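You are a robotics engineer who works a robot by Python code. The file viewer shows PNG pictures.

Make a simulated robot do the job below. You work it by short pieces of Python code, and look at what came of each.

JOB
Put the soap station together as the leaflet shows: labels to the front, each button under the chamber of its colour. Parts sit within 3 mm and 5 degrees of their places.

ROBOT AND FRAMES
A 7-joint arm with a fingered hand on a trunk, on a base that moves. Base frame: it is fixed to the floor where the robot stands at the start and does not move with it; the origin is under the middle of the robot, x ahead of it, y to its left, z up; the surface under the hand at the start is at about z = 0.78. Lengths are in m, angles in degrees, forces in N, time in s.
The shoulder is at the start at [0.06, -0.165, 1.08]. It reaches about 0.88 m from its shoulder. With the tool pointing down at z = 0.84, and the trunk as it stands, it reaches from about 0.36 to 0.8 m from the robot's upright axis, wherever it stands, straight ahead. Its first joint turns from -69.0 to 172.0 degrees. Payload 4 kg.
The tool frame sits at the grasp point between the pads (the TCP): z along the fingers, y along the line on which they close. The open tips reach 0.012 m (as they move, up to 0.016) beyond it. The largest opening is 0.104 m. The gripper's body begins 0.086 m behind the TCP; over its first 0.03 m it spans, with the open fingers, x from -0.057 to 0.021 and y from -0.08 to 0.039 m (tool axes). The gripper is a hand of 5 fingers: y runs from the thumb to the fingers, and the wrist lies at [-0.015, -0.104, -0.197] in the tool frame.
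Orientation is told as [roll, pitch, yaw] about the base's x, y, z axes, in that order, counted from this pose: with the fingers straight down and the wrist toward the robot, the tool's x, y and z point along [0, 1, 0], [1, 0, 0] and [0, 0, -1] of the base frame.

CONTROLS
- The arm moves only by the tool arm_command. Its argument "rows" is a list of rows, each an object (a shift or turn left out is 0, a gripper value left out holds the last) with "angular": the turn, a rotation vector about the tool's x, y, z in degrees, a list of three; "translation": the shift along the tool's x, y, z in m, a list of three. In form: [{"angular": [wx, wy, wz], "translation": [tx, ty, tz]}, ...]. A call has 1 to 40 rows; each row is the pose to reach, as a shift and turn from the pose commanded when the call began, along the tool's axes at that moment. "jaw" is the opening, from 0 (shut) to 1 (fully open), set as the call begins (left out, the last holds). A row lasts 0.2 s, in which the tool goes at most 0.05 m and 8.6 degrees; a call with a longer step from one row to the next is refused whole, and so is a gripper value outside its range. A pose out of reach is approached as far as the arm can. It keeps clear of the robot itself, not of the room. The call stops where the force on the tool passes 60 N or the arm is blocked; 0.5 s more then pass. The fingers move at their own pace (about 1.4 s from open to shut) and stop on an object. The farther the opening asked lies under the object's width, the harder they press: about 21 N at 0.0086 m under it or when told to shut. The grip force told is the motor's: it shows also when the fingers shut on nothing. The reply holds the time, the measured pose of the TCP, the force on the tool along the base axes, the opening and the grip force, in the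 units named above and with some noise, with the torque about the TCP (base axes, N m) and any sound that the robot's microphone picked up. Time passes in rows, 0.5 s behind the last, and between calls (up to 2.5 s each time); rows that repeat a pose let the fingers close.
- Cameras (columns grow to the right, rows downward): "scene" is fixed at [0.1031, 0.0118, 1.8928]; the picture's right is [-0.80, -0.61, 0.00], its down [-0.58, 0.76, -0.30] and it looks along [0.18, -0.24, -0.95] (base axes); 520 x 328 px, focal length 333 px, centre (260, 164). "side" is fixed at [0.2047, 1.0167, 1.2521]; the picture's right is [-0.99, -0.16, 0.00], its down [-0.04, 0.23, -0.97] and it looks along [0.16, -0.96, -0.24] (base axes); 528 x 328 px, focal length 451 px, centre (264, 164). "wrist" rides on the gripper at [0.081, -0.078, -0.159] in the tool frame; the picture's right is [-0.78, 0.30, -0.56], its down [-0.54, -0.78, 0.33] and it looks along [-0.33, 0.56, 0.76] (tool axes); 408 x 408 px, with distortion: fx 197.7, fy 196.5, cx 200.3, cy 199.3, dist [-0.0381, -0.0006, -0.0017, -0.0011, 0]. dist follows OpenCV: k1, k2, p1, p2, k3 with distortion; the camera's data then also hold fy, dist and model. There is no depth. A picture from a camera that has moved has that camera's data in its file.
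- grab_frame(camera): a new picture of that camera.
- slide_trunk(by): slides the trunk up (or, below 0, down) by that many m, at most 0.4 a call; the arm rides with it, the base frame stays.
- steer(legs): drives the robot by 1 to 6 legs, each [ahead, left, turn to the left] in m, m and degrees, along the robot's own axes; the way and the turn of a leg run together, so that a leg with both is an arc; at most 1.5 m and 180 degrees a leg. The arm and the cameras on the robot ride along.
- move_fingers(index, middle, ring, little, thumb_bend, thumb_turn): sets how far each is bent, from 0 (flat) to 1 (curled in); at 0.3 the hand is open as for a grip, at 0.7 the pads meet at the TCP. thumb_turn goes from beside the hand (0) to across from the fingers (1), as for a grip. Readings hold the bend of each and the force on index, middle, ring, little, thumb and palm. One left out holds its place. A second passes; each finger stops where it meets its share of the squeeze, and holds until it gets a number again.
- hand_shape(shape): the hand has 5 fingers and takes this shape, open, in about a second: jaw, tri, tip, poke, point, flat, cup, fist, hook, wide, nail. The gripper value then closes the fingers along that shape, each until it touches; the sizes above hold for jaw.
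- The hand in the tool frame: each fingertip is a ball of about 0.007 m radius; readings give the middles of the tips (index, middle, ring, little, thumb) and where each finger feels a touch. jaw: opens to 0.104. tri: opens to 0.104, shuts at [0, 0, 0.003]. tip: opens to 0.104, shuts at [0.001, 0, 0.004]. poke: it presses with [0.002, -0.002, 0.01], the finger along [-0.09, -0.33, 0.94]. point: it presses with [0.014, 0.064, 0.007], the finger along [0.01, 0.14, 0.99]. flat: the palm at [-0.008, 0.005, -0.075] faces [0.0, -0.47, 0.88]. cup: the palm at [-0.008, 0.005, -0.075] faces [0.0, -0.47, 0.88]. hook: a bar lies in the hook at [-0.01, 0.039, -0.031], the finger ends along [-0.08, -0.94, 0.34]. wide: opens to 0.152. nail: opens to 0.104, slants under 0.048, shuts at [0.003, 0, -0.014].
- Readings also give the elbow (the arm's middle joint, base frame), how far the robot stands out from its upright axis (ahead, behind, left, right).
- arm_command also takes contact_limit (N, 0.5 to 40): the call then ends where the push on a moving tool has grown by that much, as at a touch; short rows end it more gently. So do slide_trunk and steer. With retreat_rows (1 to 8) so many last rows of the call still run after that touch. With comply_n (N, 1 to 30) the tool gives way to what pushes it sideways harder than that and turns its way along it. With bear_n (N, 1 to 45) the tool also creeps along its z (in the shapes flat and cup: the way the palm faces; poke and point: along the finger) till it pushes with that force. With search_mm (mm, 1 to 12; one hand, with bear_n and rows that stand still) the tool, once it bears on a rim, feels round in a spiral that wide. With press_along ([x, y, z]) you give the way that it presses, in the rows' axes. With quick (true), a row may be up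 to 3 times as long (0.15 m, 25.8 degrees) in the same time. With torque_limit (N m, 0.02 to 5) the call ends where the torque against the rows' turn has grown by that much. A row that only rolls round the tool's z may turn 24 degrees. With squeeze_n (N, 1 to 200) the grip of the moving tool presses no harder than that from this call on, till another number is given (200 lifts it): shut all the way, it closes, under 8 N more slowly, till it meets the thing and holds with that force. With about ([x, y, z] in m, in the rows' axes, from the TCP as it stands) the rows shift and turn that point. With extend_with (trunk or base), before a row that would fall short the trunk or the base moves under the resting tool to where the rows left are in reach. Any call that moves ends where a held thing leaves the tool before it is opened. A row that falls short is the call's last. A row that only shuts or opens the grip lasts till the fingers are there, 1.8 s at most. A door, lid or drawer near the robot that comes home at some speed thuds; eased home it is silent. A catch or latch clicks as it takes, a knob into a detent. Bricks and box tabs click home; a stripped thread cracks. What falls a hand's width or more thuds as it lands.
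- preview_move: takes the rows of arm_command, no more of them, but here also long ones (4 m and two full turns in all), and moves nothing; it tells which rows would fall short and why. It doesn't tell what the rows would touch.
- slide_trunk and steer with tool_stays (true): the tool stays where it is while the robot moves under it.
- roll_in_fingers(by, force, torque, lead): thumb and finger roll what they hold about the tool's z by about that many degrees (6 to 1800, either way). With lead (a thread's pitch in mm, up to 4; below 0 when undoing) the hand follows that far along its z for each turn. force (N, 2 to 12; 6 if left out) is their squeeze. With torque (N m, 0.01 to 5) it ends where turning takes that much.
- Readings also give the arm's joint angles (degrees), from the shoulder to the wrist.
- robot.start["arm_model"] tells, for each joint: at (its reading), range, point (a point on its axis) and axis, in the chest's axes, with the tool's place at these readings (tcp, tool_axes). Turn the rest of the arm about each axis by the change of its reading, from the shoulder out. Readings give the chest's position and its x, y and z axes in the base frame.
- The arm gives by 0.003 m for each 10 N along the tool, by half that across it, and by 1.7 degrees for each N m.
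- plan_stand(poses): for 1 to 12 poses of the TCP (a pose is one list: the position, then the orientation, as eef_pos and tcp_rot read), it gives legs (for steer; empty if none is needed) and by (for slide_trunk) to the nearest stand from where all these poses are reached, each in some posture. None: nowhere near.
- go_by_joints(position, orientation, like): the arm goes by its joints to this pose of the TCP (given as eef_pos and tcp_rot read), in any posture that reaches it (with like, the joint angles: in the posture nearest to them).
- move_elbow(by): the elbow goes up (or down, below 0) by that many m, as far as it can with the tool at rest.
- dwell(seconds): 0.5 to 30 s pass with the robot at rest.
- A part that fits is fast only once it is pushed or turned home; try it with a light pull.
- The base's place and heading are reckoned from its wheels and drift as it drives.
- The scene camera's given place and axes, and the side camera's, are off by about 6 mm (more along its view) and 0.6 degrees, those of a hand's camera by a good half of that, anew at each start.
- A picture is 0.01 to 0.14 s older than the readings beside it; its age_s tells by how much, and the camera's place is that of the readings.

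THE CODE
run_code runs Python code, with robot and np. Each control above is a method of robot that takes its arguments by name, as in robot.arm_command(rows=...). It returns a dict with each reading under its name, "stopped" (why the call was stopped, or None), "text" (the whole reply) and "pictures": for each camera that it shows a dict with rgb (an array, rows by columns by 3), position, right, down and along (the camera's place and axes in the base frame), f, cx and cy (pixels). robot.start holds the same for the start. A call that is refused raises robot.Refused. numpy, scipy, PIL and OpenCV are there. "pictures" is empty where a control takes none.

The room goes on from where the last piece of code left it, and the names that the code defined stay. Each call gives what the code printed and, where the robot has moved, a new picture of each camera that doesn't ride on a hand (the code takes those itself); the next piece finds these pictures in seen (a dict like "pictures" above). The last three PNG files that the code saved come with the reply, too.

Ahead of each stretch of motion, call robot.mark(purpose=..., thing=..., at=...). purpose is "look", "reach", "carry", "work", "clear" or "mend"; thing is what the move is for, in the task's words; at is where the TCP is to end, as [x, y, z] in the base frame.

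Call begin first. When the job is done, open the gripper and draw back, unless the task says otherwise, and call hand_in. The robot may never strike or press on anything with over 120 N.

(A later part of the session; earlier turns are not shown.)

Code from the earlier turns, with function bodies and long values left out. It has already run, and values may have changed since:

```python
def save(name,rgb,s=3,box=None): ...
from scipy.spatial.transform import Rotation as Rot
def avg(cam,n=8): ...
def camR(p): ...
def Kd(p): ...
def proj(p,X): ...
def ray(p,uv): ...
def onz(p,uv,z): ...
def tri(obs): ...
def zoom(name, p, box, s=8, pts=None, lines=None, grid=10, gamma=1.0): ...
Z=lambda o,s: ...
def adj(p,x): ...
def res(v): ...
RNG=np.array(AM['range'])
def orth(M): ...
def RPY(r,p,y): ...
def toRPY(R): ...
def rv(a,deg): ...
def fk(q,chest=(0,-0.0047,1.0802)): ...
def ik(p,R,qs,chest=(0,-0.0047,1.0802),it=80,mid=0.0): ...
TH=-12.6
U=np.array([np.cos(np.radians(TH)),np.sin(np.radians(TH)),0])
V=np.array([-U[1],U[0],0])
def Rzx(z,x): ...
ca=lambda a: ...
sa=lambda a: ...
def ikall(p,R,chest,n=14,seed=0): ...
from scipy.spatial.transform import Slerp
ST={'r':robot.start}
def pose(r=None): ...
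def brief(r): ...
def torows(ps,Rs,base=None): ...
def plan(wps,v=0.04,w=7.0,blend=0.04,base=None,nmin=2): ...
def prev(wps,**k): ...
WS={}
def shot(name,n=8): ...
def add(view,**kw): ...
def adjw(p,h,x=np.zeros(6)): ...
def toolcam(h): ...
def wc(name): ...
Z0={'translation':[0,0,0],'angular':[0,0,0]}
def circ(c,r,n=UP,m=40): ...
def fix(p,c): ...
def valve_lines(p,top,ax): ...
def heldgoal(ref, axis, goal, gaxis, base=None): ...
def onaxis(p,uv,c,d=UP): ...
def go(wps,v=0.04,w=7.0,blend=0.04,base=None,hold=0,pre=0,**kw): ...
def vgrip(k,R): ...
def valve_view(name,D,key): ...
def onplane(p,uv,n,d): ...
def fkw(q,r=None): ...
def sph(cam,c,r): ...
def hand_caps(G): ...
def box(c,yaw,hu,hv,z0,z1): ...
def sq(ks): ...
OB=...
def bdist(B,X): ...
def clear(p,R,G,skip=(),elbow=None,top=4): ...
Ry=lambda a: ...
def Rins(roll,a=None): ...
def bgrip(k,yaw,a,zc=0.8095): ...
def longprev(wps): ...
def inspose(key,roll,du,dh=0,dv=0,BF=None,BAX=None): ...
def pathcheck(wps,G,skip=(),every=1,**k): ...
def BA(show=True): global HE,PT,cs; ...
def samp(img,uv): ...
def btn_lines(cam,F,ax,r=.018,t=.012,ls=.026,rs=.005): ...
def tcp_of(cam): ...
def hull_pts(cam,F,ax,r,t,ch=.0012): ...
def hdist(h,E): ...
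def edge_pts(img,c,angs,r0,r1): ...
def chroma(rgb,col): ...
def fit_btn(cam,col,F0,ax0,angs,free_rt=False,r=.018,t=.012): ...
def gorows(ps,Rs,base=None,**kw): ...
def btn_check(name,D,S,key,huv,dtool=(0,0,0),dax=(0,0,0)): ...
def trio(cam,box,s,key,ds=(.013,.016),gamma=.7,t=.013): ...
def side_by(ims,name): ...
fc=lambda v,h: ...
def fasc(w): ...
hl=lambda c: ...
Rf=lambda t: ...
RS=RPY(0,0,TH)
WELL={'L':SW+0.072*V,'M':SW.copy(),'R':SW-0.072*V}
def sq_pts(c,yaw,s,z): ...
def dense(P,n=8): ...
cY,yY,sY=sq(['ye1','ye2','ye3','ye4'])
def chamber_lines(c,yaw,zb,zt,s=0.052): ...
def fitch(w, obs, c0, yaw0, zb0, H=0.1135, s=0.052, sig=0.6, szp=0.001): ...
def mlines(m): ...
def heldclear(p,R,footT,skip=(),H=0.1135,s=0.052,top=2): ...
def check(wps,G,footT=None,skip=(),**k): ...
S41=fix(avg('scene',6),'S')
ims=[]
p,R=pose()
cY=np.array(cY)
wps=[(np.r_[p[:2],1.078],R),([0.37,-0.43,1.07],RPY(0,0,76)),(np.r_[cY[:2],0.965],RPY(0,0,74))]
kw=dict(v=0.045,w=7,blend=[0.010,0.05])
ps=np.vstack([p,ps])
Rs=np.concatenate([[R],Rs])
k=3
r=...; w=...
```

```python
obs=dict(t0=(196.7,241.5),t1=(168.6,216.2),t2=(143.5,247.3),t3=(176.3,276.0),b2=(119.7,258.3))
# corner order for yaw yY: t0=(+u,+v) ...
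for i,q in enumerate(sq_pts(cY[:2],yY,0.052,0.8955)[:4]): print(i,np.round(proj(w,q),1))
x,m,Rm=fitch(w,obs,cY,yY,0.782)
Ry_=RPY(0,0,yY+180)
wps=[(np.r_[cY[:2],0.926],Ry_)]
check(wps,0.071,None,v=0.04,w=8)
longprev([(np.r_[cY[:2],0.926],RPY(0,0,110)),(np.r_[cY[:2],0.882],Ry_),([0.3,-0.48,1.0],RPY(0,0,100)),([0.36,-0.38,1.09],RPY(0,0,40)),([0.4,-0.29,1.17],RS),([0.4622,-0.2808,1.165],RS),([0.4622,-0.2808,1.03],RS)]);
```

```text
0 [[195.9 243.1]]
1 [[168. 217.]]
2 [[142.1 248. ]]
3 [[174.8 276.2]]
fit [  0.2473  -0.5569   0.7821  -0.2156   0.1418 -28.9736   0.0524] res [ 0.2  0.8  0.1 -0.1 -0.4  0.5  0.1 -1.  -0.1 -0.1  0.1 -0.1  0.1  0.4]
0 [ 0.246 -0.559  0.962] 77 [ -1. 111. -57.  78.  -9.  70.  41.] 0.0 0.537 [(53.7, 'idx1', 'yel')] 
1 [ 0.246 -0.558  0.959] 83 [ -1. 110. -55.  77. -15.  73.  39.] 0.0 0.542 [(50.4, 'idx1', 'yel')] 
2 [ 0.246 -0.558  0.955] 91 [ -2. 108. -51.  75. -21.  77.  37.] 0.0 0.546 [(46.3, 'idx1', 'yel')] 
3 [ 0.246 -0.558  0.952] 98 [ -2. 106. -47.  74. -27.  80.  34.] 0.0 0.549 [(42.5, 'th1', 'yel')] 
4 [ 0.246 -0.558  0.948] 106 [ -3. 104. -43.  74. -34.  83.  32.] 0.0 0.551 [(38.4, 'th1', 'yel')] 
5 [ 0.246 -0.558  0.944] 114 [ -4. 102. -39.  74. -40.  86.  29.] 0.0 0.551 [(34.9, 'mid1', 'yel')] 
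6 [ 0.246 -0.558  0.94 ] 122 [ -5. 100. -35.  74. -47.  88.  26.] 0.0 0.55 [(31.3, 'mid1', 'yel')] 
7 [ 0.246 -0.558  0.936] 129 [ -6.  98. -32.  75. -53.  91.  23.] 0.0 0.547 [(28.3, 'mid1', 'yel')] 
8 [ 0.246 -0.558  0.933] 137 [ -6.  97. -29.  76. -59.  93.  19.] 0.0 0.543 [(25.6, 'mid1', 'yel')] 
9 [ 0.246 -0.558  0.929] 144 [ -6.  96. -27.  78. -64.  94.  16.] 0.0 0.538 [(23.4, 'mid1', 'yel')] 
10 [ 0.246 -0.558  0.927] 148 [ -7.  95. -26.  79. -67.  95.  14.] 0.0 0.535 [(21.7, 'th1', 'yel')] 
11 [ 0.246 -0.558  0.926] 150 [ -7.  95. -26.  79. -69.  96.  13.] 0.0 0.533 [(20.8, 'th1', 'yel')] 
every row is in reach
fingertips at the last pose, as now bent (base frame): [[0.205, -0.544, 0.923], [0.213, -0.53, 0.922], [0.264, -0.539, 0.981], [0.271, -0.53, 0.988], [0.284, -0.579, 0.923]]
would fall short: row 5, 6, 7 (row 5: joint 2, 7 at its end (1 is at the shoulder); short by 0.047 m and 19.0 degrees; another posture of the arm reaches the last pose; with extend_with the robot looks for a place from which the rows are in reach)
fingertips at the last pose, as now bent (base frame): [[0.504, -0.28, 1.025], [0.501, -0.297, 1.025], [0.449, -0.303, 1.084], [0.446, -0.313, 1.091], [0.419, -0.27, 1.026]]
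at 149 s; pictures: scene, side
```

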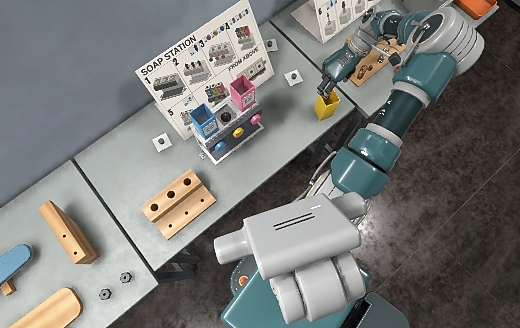

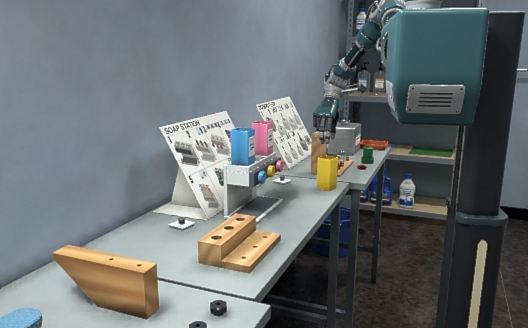

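```python
cY2=np.array([0.2471,-0.5571,0.8955]); Ry_=RPY(0,0,150.8)
WM=WELL['M'].copy(); WM[2]=0
carry=[(np.r_[cY2[:2],0.905],Ry_),([0.29,-0.47,1.02],RPY(0,0,95)),([0.345,-0.35,1.074],RPY(0,0,45)),(WM-0.075*U-0.004*V+[0,0,1.074],RPY(0,0,10)),(WM-0.03*U+[0,0,1.072],RPY(0,0,-7)),(WM+[0,0,1.066],RS)]
longprev([(np.r_[cY2[:2],0.926],RPY(0,0,110)),(np.r_[cY2[:2],0.882],Ry_)]+carry+[(WM+[0,0,1.03],RS)]);
ps,Rs=plan(carry,0.04,8,[0.012,0.05,0.04,0.03,0.015],base=(np.r_[cY2[:2],0.882],Ry_))
q=np.array([-7,92,-24,75,-66,92,10.]); ch=ST['r']['chest position']; sh=np.array(ch)+[0.06,-0.161,0]
fT=np.array([0,-0.001,0.101])
for i,(p,R) in enumerate(zip(ps,Rs)):
    q,e,el=ik(p,R,q,ch,mid=0.02)
    print(i,np.round(p,3),round(toRPY(R)[2]),np.round(q),round(e,3),round(float(np.linalg.norm(p+R@[-.015,-.104,-.197]-sh)),3),clear(p,R,0.052,skip=('yel',),elbow=el,top=1),heldclear(p,R,fT,('yel',)))
print(RNG)
```

```text
every row is in reach
fingertips at the last pose, as now bent (base frame): [[0.504, -0.28, 1.025], [0.501, -0.297, 1.025], [0.449, -0.303, 1.084], [0.446, -0.313, 1.091], [0.419, -0.27, 1.026]]
0 [ 0.247 -0.557  0.897] 151 [ -5.  88. -24.  77. -75.  97.  13.] 0.0 0.54 [(103.5, 'th1', 'table')] [(13.5, 'table'), (198.5, 'leaf')]
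1 [ 0.25  -0.551  0.913] 147 [ -5.  91. -26.  78. -70.  96.  16.] 0.0 0.536 [(119.2, 'th1', 'table')] [(29.2, 'table'), (197.2, 'leaf')]
2 [ 0.256 -0.539  0.929] 139 [ -5.  95. -27.  80. -63.  94.  23.] 0.0 0.532 [(135.0, 'th1', 'table')] [(45.0, 'table'), (186.3, 'fascia')]
3 [ 0.262 -0.527  0.945] 131 [ -4.  98. -29.  81. -55.  91.  28.] 0.0 0.526 [(151.0, 'th1', 'table')] [(61.0, 'table'), (171.1, 'fascia')]
4 [ 0.268 -0.515  0.961] 124 [ -3. 102. -32.  83. -48.  87.  33.] 0.0 0.519 [(144.9, 'palmL', 'pink')] [(76.9, 'table'), (155.5, 'fascia')]
5 [ 0.274 -0.503  0.977] 116 [ -1. 106. -36.  86. -41.  84.  38.] 0.0 0.51 [(130.8, 'palmL', 'pink')] [(92.8, 'table'), (140.4, 'fascia')]
6 [ 0.28  -0.49   0.992] 108 [  1. 109. -39.  88. -35.  80.  44.] 0.0 0.5 [(119.5, 'palmL', 'pink')] [(108.3, 'table'), (125.7, 'fascia')]
7 [ 0.286 -0.477  1.006] 100 [  4. 112. -42.  92. -31.  76.  49.] 0.0 0.488 [(108.5, 'lit3', 'pink')] [(110.8, 'fascia'), (117.3, 'btnR')]
8 [ 0.293 -0.462  1.019] 93 [  7. 114. -44.  95. -27.  72.  55.] 0.0 0.474 [(96.1, 'lit3', 'pink')] [(95.1, 'fascia'), (101.6, 'btnR')]
9 [ 0.301 -0.445  1.03 ] 85 [  9. 117. -46.  99. -23.  66.  62.] 0.0 0.457 [(84.4, 'lit3', 'pink')] [(78.0, 'fascia'), (84.1, 'btnR')]
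10 [ 0.31  -0.427  1.039] 77 [ 11. 119. -47. 104. -21.  60.  69.] 0.0 0.438 [(74.4, 'lit3', 'pink')] [(61.2, 'fascia'), (66.7, 'btnR')]
11 [ 0.318 -0.409  1.048] 70 [ 13. 121. -47. 109. -19.  54.  76.] 0.0 0.417 [(65.4, 'mid2', 'pink')] [(47.0, 'fascia'), (51.1, 'btnR')]
12 [ 0.327 -0.39   1.056] 62 [ 14. 124. -47. 113. -17.  47.  83.] 0.0 0.396 [(56.4, 'mid2', 'pink')] [(38.7, 'fascia'), (39.9, 'btnR')]
13 [ 0.335 -0.372  1.064] 54 [ 14. 126. -46. 118. -15.  39.  90.] 0.0 0.373 [(50.8, 'mid2', 'pink')] [(35.8, 'btnR'), (37.6, 'house')]
14 [ 0.343 -0.356  1.069] 46 [ 12. 129. -44. 123. -13.  31.  96.] 0.0 0.352 [(45.5, 'mid1', 'pink')] [(35.0, 'house'), (37.7, 'btnR')]
15 [ 0.353 -0.336  1.073] 39 [  9. 132. -41. 127. -11.  23. 103.] 0.0 0.329 [(39.7, 'mid1', 'pink')] [(32.6, 'house'), (32.9, 'pink')]
16 [ 0.362 -0.317  1.074] 31 [  5. 136. -36. 131.  -6.  13. 108.] 0.0 0.308 [(34.2, 'mid1', 'pink')] [(27.4, 'pink'), (30.0, 'house')]
17 [ 0.372 -0.299  1.074] 23 [ -0. 139. -32. 135.   2.   4. 111.] 0.0 0.289 [(34.1, 'mid1', 'pink')] [(22.7, 'pink'), (27.4, 'house')]
18 [ 0.382 -0.284  1.074] 15 [ -4. 142. -26. 138.  12.  -4. 112.] 0.0 0.275 [(38.3, 'mid1', 'pink')] [(23.0, 'pink'), (25.4, 'house')]
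19 [ 0.394 -0.273  1.074] 8 [ -8. 144. -21. 139.  24. -12. 110.] 0.0 0.269 [(36.2, 'idx1', 'blue')] [(23.6, 'house'), (24.5, 'pink')]
20 [ 0.415 -0.272  1.073] 0 [-12. 143. -14. 137.  38. -19. 106.] 0.0 0.277 [(32.2, 'idx1', 'blue')] [(17.2, 'blue'), (22.8, 'house')]
21 [ 0.431 -0.274  1.072] -7 [-14. 139.  -8. 136.  49. -27. 101.] 0.0 0.287 [(33.6, 'idx1', 'blue')] [(18.0, 'blue'), (20.1, 'pink')]
22 [ 0.452 -0.278  1.068] -11 [-18. 134.  -2. 132.  56. -34.  95.] 0.0 0.305 [(33.3, 'idx1', 'blue')] [(18.2, 'house'), (19.1, 'blue')]
23 [ 0.462 -0.281  1.066] -13 [-21. 128.   4. 130.  58. -40.  91.] 0.0 0.315 [(34.2, 'idx1', 'blue')] [(16.0, 'house'), (20.0, 'blue')]
[[ -66.  170.]
 [ -23.  147.]
 [-147.  147.]
 [   2.  144.]
 [-164.  164.]
 [-115.  115.]
 [-172.  172.]]
at 149 s; pictures: scene, side
```

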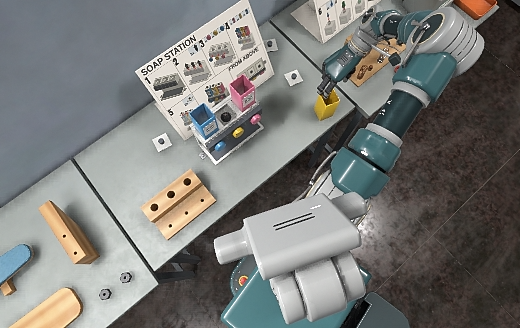

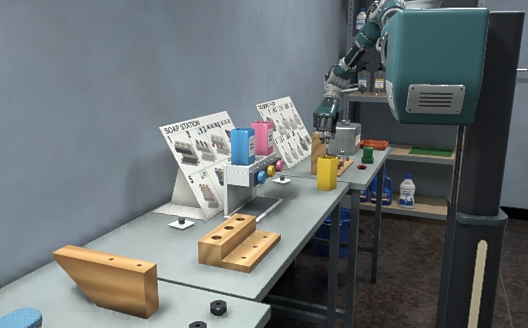

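```python
r=go([(np.r_[cY2[:2],0.922],Ry_)],v=0.04,w=8.2)
shot('44'); w=wc('44')
L=chamber_lines(cY2[:2],-29.2,0.782,0.8955,0.052)
zoom('a.png',w,(100,170,240,310),s=7,lines=[proj(w,l) for l in L])
zoom('b.png',w,(0,0,408,408),s=2.4,grid=50)
print(tcp_of(WS['44'])[0],toRPY(tcp_of(WS['44'])[1]))
```

```text
t 153.1 pos [0.2458, -0.5569, 0.9231] rot [0.2, -0.2, 150.7] F [0.2, 1.1, 0.1] gap 0.0713 grip 0.2 stop None
   q [-23.9, 101.2, -16.8, 80.3, -61.5, 88.9, 10.7] elbow [0.1022, -0.4967, 1.3112] ff [0.0, 0.1, 0.0, 0.1, 0.1, 0.0]
   * joints allow a turn about the tool's z of: [160.0, -140.0]
[ 0.2434 -0.5534  0.9239] [ -0.2795  -0.2811 150.8579]
at 153 s; pictures: scene, side, a.png, b.png
```

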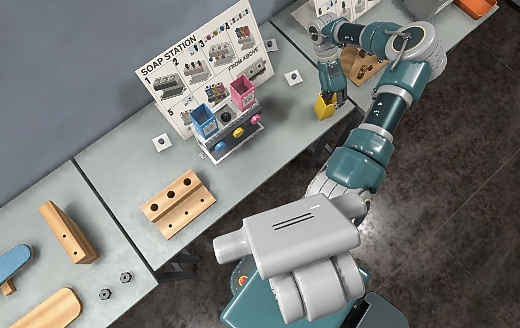

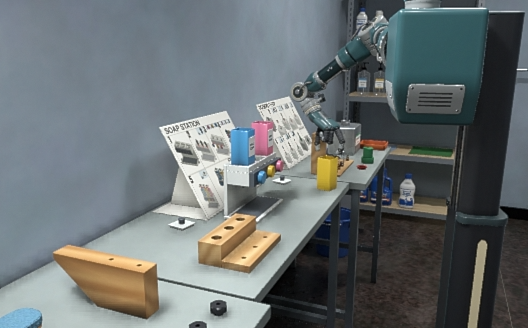

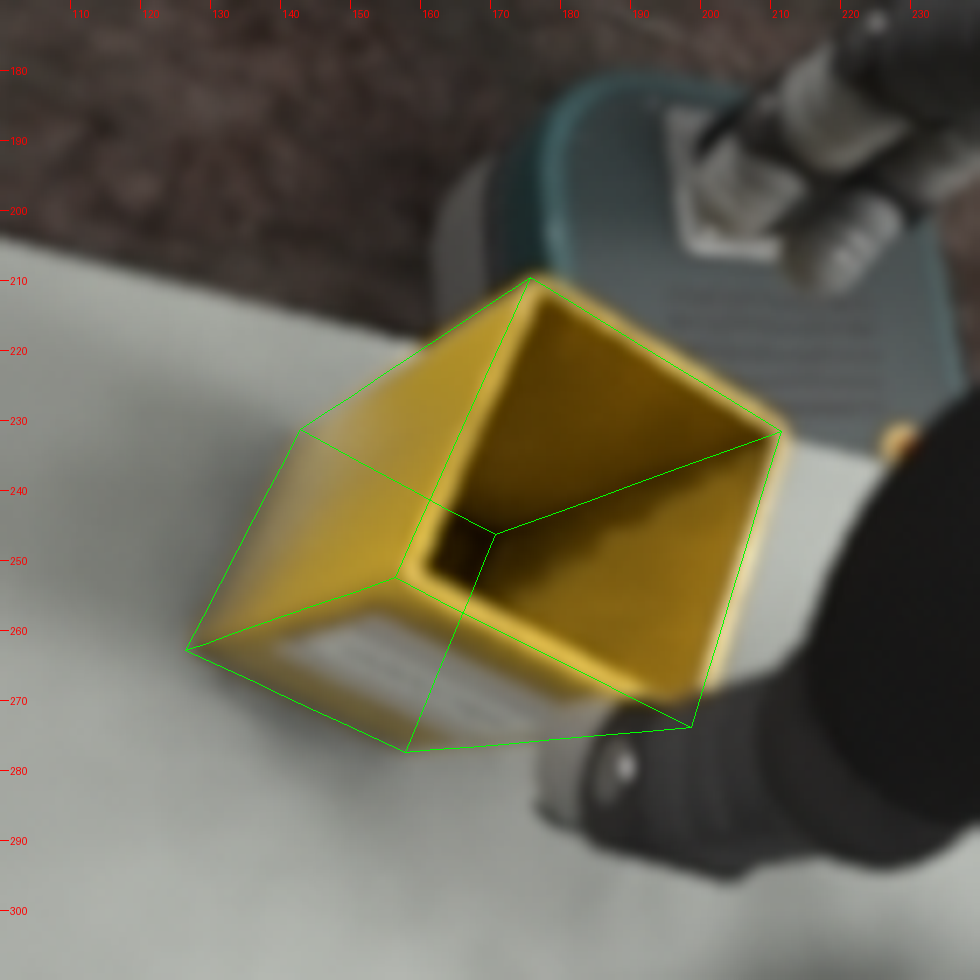

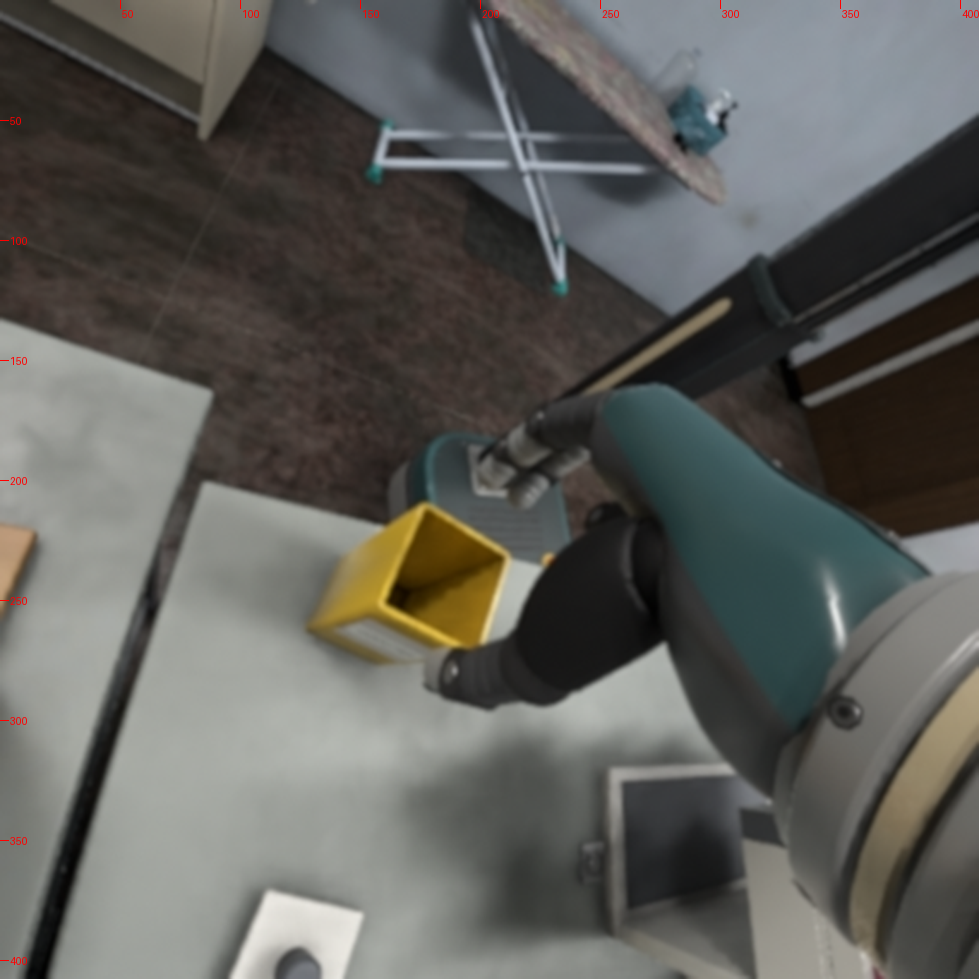

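```python
pg=np.r_[0.2466,-0.5568,0.8825]
r=go([(pg,Ry_)],v=0.012,w=3,contact_limit=6)
if not r['stopped']:
    r=brief(robot.arm_command(rows=[Z0],jaw=0.42,squeeze_n=14))
    print(r['fingertips'])
    shot('45'); w=wc('45')
    zoom('a.png',w,(110,170,260,300),s=7,lines=[proj(w,l) for l in chamber_lines(cY2[:2],-29.2,0.782,0.8955,0.052)])
```

```text
t 155.4 pos [0.2483, -0.5562, 0.8819] rot [-0.2, -0.2, 151.2] F [-0.4, -0.4, -0.6] gap 0.0713 grip 0.1 stop None
   q [-49.6, 99.5, 4.6, 76.4, -61.7, 84.9, 8.8] elbow [0.1162, -0.5021, 1.2891] ff [0.1, 0.0, 0.0, 0.0, 0.0, 0.1]
   * joints allow a turn about the tool's z of: [160.0, -140.0]
t 156.7 pos [0.2483, -0.5563, 0.8818] rot [-0.2, -0.2, 151.2] F [-0.3, -0.3, 0.0] gap 0.0473 grip 11.2 stop None
   q [-49.7, 99.6, 4.6, 76.4, -61.7, 84.8, 8.8] elbow [0.1162, -0.5021, 1.2891] ff [7.0, 6.5, 0.0, 0.1, 13.4, 0.0]
   * mean force: [0.01, 0.21, -0.13]
   * touch: [[0.0086, 0.025, 0.0039], [-0.0086, 0.0247, 0.0039], -, -, [-0.0003, -0.0291, 0.0027]]
   * joints allow a turn about the tool's z of: [160.0, -140.0]
[[0.0079, 0.0303, 0.0033], [-0.0084, 0.0309, 0.0045], [-0.0257, -0.0075, -0.0602], [-0.036, -0.0075, -0.0661], [0.0004, -0.0344, 0.0031]]
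at 157 s; pictures: scene, side, a.png
```

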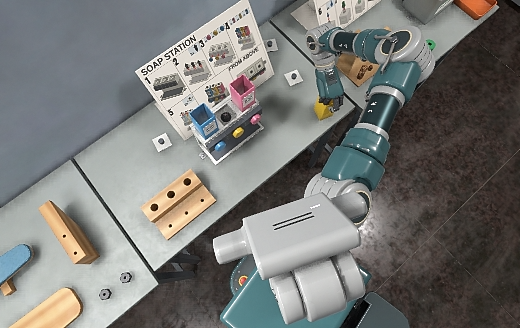

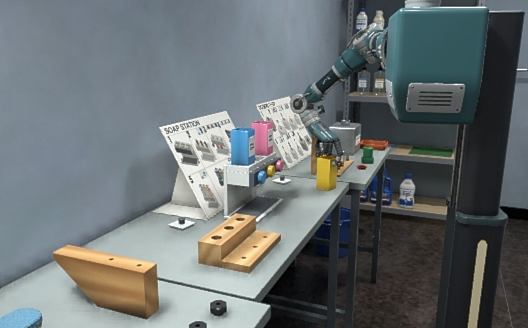

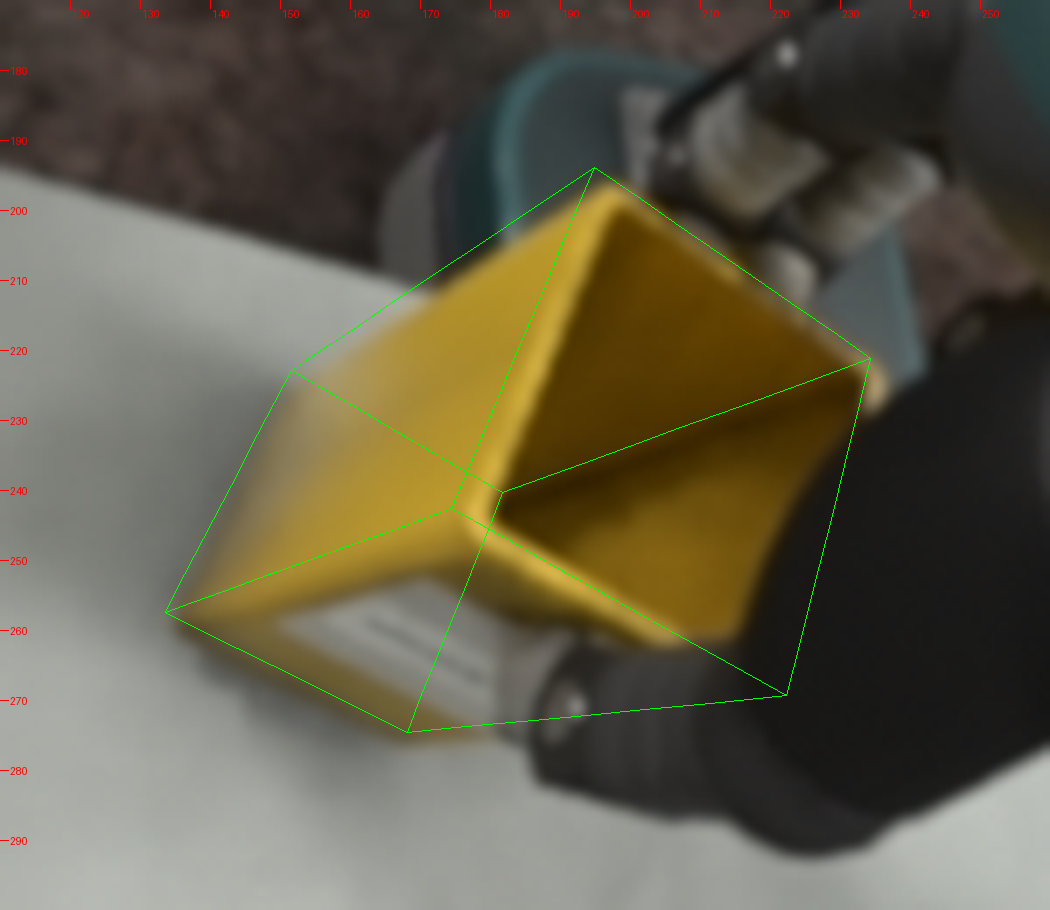

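```python
p,R=pose()
WH=WM+0.003*U-0.0012*V
carry=[(p+[0,0,0.023],R),([0.29,-0.47,1.02],RPY(0,0,95)),([0.345,-0.35,1.074],RPY(0,0,45)),(WH-0.078*U-0.005*V+[0,0,1.074],RPY(0,0,10)),(WH-0.03*U-0.001*V+[0,0,1.072],RPY(0,0,-7)),(WH+[0,0,1.065],RS)]
kw=dict(v=0.04,w=8,blend=[0.012,0.05,0.04,0.03,0.015])
check(carry,0.052,np.array([0,-0.003,0.1005]),skip=('yel',),**kw)
```

```text
0 [ 0.248 -0.556  0.897] 151 [-44. 100.  -1.  77. -60.  86.   8.] 0.0 0.542 [(103.2, 'th1', 'table')] [(13.6, 'table'), (195.9, 'leaf')]
1 [ 0.251 -0.55   0.913] 147 [-34. 100.  -7.  78. -60.  88.  12.] 0.0 0.538 [(118.9, 'th1', 'table')] [(29.3, 'table'), (194.7, 'leaf')]
2 [ 0.257 -0.538  0.929] 140 [-25. 100. -15.  79. -55.  88.  19.] 0.0 0.533 [(134.7, 'th1', 'table')] [(45.1, 'table'), (185.2, 'fascia')]
3 [ 0.263 -0.526  0.945] 132 [-18. 103. -22.  81. -49.  86.  24.] 0.0 0.527 [(150.6, 'th1', 'table')] [(61.1, 'table'), (170.4, 'fascia')]
4 [ 0.268 -0.515  0.961] 124 [-13. 105. -28.  83. -43.  84.  30.] 0.0 0.52 [(144.6, 'palmL', 'pink')] [(77.0, 'table'), (155.2, 'fascia')]
5 [ 0.274 -0.503  0.976] 116 [ -9. 108. -33.  85. -37.  82.  35.] 0.0 0.511 [(130.7, 'palmL', 'pink')] [(92.9, 'table'), (140.6, 'fascia')]
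6 [ 0.28  -0.49   0.992] 108 [ -4. 111. -37.  88. -32.  79.  41.] 0.0 0.501 [(119.4, 'palmL', 'pink')] [(108.4, 'table'), (126.4, 'fascia')]
7 [ 0.286 -0.477  1.006] 101 [ -1. 113. -40.  91. -28.  75.  47.] 0.0 0.489 [(108.6, 'lit3', 'pink')] [(112.0, 'fascia'), (118.8, 'btnR')]
8 [ 0.293 -0.463  1.018] 93 [  3. 116. -43.  95. -24.  71.  53.] 0.0 0.475 [(96.4, 'lit3', 'pink')] [(96.7, 'fascia'), (103.5, 'btnR')]
9 [ 0.301 -0.446  1.03 ] 85 [  6. 118. -45.  99. -21.  66.  59.] 0.0 0.458 [(84.6, 'lit3', 'pink')] [(79.7, 'fascia'), (86.3, 'btnR')]
10 [ 0.309 -0.428  1.039] 77 [  9. 120. -46. 104. -18.  60.  66.] 0.0 0.439 [(74.6, 'lit3', 'pink')] [(63.0, 'fascia'), (69.0, 'btnR')]
11 [ 0.318 -0.409  1.047] 70 [ 11. 122. -47. 108. -17.  53.  73.] 0.0 0.418 [(65.7, 'mid2', 'pink')] [(48.8, 'fascia'), (53.4, 'btnR')]
12 [ 0.326 -0.391  1.056] 62 [ 12. 124. -46. 113. -15.  46.  80.] 0.0 0.396 [(56.6, 'mid2', 'pink')] [(40.1, 'fascia'), (41.9, 'btnR')]
13 [ 0.335 -0.372  1.063] 54 [ 12. 127. -46. 118. -13.  39.  87.] 0.0 0.374 [(50.9, 'mid2', 'pink')] [(37.1, 'btnR'), (38.6, 'house')]
14 [ 0.343 -0.356  1.069] 46 [ 11. 129. -44. 122. -11.  31.  94.] 0.0 0.353 [(45.5, 'mid1', 'pink')] [(36.2, 'house'), (38.2, 'btnR')]
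15 [ 0.352 -0.337  1.073] 39 [  8. 132. -41. 127.  -8.  22. 100.] 0.0 0.33 [(39.7, 'mid1', 'pink')] [(33.9, 'house'), (34.2, 'pink')]
16 [ 0.362 -0.318  1.074] 31 [  4. 136. -37. 131.  -3.  13. 105.] 0.0 0.309 [(34.1, 'mid1', 'pink')] [(28.9, 'pink'), (31.3, 'house')]
17 [ 0.372 -0.3    1.074] 23 [ -0. 139. -32. 135.   4.   4. 108.] 0.0 0.29 [(33.4, 'mid1', 'pink')] [(24.2, 'pink'), (28.6, 'house')]
18 [ 0.381 -0.285  1.074] 15 [ -4. 141. -27. 138.  14.  -4. 109.] 0.0 0.275 [(36.8, 'mid1', 'pink')] [(22.7, 'pink'), (26.4, 'house')]
19 [ 0.395 -0.276  1.074] 8 [ -8. 143. -21. 139.  26. -12. 108.] 0.0 0.27 [(37.7, 'idx1', 'blue')] [(22.5, 'pink'), (24.1, 'house')]
20 [ 0.416 -0.274  1.073] 0 [-12. 142. -14. 137.  39. -19. 104.] 0.0 0.279 [(34.0, 'idx1', 'blue')] [(19.8, 'blue'), (21.8, 'pink')]
21 [ 0.433 -0.277  1.072] -7 [-15. 138.  -8. 135.  49. -28.  99.] 0.0 0.29 [(35.3, 'idx1', 'blue')] [(17.7, 'pink'), (20.3, 'blue')]
22 [ 0.454 -0.281  1.068] -11 [-19. 132.  -1. 131.  55. -35.  94.] 0.0 0.308 [(33.8, 'mid1', 'pink')] [(18.0, 'house'), (18.4, 'pink')]
23 [ 0.465 -0.283  1.065] -13 [-22. 127.   4. 130.  58. -41.  90.] 0.0 0.317 [(33.4, 'mid1', 'pink')] [(15.5, 'house'), (18.8, 'pink')]
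every row is in reach
fingertips at the last pose, as now bent (base frame): [[0.495, -0.282, 1.06], [0.492, -0.298, 1.06], [0.452, -0.305, 1.124], [0.449, -0.316, 1.13], [0.431, -0.275, 1.061]]
at 157 s; pictures: scene, side
```

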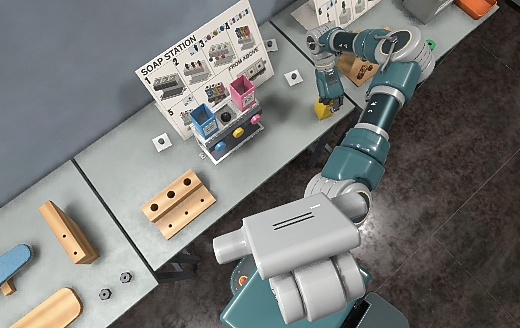

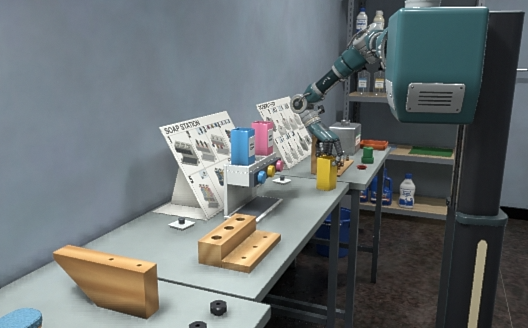

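```python
ps,Rs=plan(carry,**kw)
idx=np.r_[np.arange(18),np.linspace(17.85,23,8)]
ps2=np.array([np.interp(idx,np.arange(len(ps)),ps[:,j]) for j in range(3)]).T
Rs2=Slerp(np.arange(len(ps)),Rot.from_matrix(Rs))(idx).as_matrix()
robot.mark(purpose='carry',thing='yellow chamber',at=[float(WH[0]),float(WH[1]),1.032])
r=brief(robot.arm_command(rows=torows(ps2,Rs2))); ST['cmd']=(ps2[-1],Rs2[-1])
shot('46'); w=wc('46'); D46=fix(avg('side',6),'D'); S46=fix(avg('scene',6),'S')
wm=sq_pts(WELL['M'][:2],TH,0.0548,0.9475)
zoom('a.png',w,(110,170,260,300),s=7)
side_by([zoom(None,w,(118,210,180,290),s=11,gamma=1.0),zoom(None,w,(118,210,180,290),s=11,lines=[proj(w,dense(wm))])],'b.png')
zoom('c.png',w,(0,0,408,408),s=2.4,grid=50)
```

```text
t 163.1 pos [0.4628, -0.2811, 1.0644] rot [-0.1, -0.2, -12.8] F [0.4, 0.3, -0.5] gap 0.0474 grip 8.6 stop None
   q [-21.1, 138.1, -1.7, 130.5, 53.0, -32.6, 101.9] elbow [0.1699, -0.3911, 1.4934] ff [5.0, 3.8, 0.0, 0.1, 8.8, 0.0]
   * touch: [[0.0087, 0.0253, 0.0041], [-0.007, 0.0249, 0.0049], -, -, [0.0006, -0.0298, 0.0028]]
   * joints allow a turn about the tool's z of: [120.0, -360.0]
at 163 s; pictures: scene, side, a.png, b.png, c.png
```

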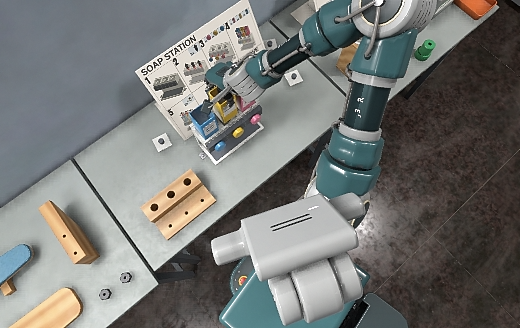

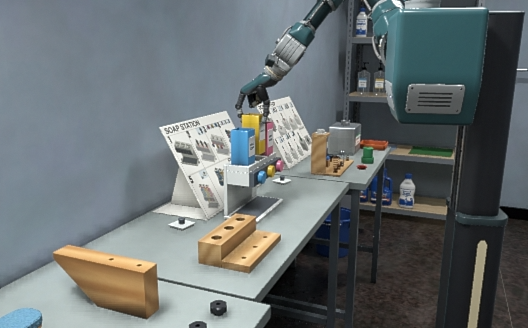

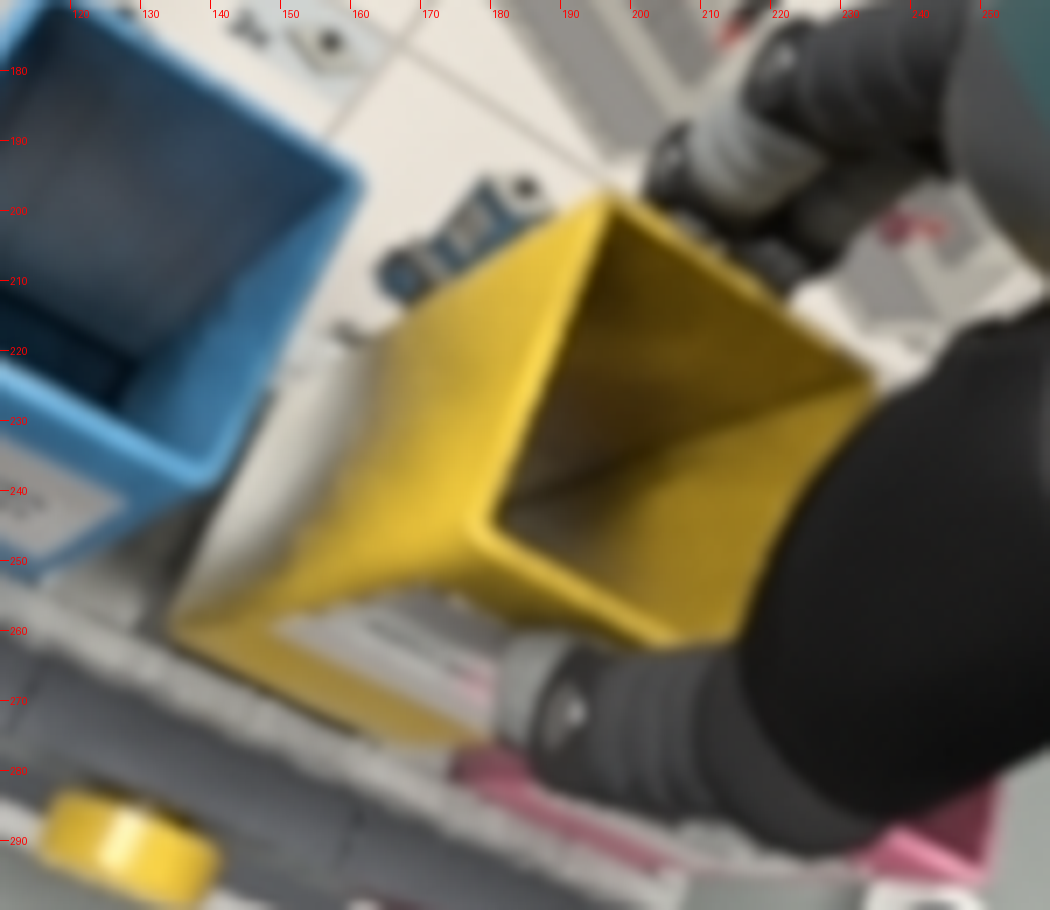

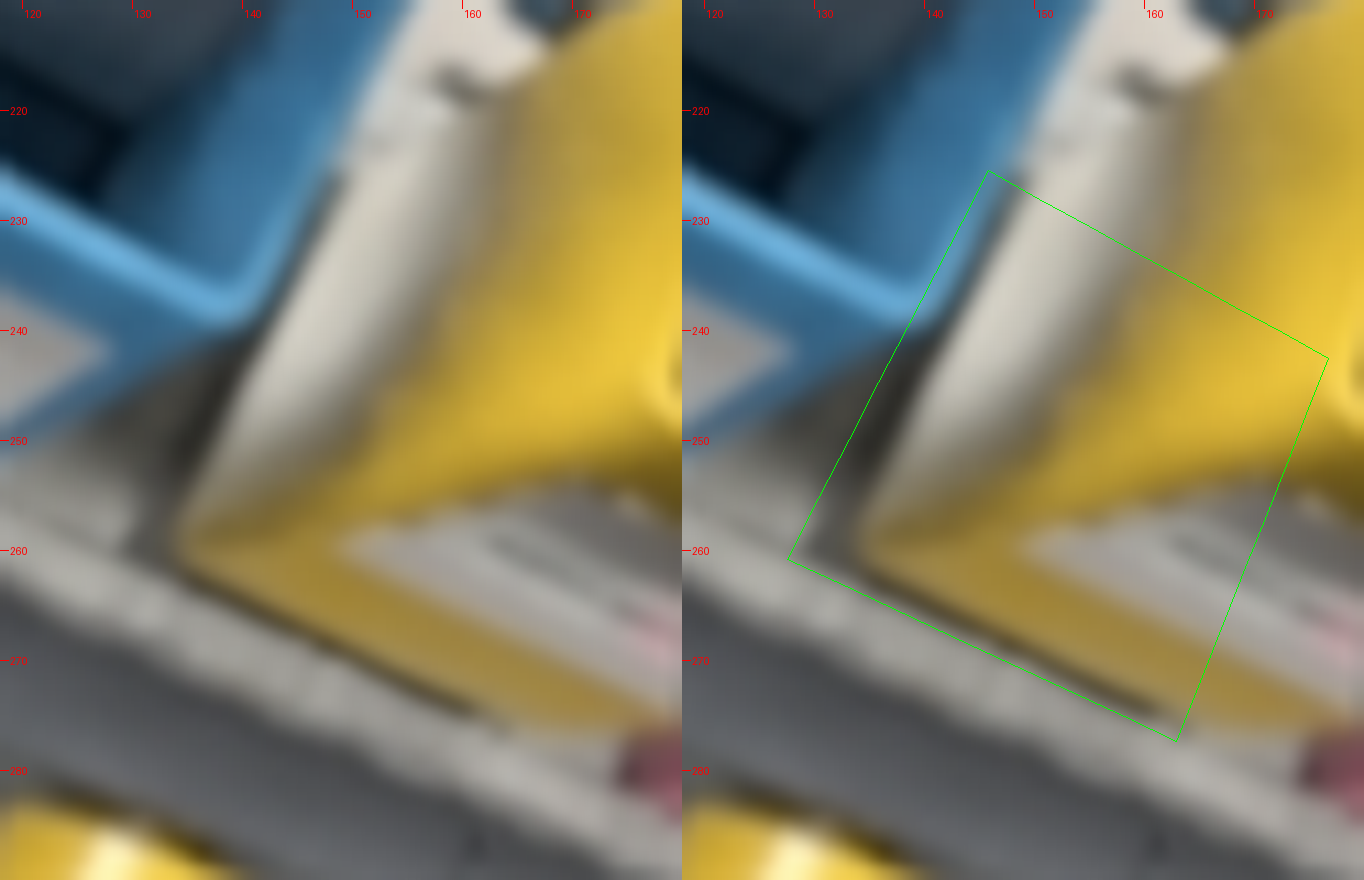

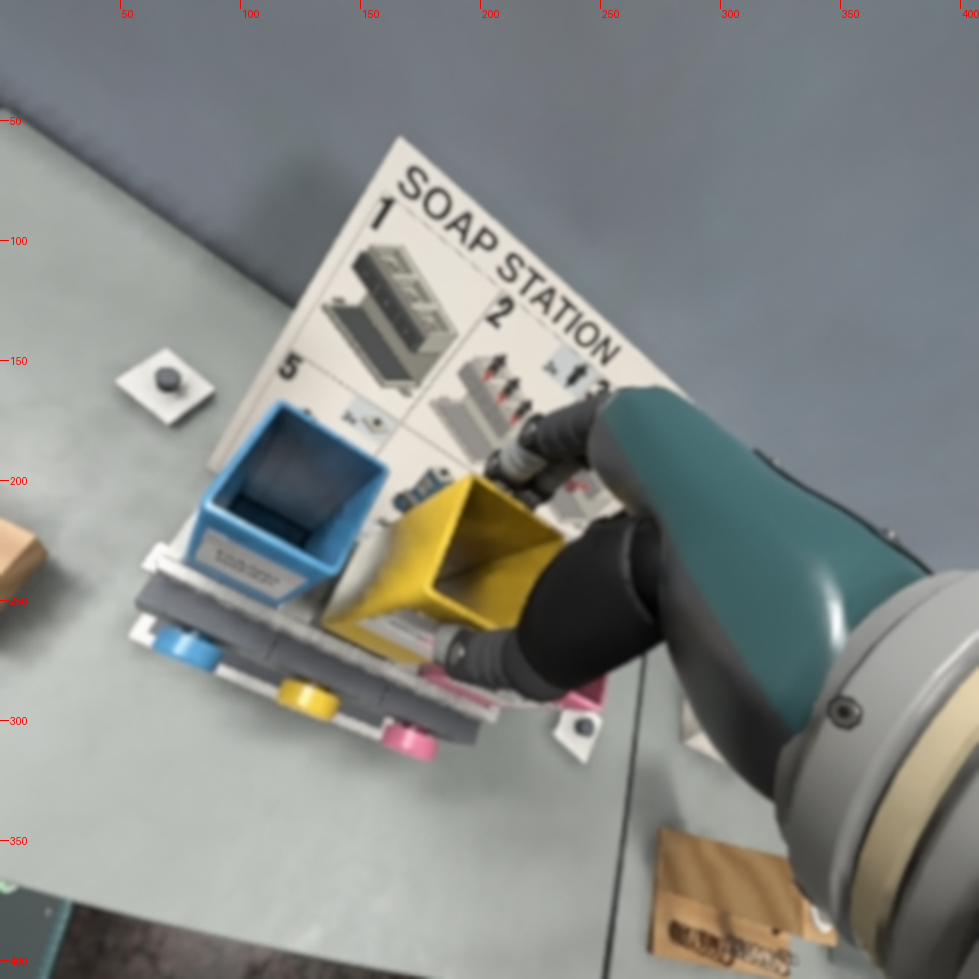

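```python
p,R=pose()
obs=dict(b1=(133.7,260.3),b2=(166.8,277.0),b0=(150.5,226.2),t0=(196.9,196.5),t1=(176.3,246.7),t3=(236.3,224.0))
x,m,Rm=fitch(w,obs,p,-12.8,p[2]-0.1000)
d=x[:3]-WELL['M']; print('u,v offset',d@U,d@V)
for k,uv in dict(fl=(128.6,260.3),fr=(163.8,276.8)).items():
    q=np.ravel(onz(w,uv,0.9475)); print(k,np.round(q,4),(q-WELL['M'])@U,(q-WELL['M'])@V)
for nm,cam in (('a.png',D46),('b.png',S46)):
    c=np.ravel(proj(cam,x[:3]+[0,0,0.04])); bx=(int(c[0]-30),int(c[1]-35),int(c[0]+30),int(c[1]+35))
    side_by([zoom(None,cam,bx,s=11),zoom(None,cam,bx,s=11,lines=[proj(cam,l) for l in mlines(m)+[dense(wm)]])],nm)
zoom('c.png',w,(60,150,260,300),s=6,lines=[proj(w,l) for l in mlines(m)+chamber_lines(WELL['L'][:2],TH,0.9475,1.045,0.0515)])
```

```text
fit [  0.46    -0.2813   0.9653   1.1299   0.2604 -13.2602   0.052 ] res [-1.2  0.1  1.4  0.7  0.9 -1.5 -0.6  0.9  0.8 -0.6 -1.5  0.4  0.9  0.8  0.2  0. ]
u,v offset -0.0020019049914994863 -0.001048314389987485
fl [ 0.4423 -0.2491  0.9475] -0.02626047052353874 0.02653718105110451
fr [ 0.4304 -0.3026  0.9475] -0.0262502302844187 -0.02823382242968748
at 163 s; pictures: a.png, b.png, c.png
```

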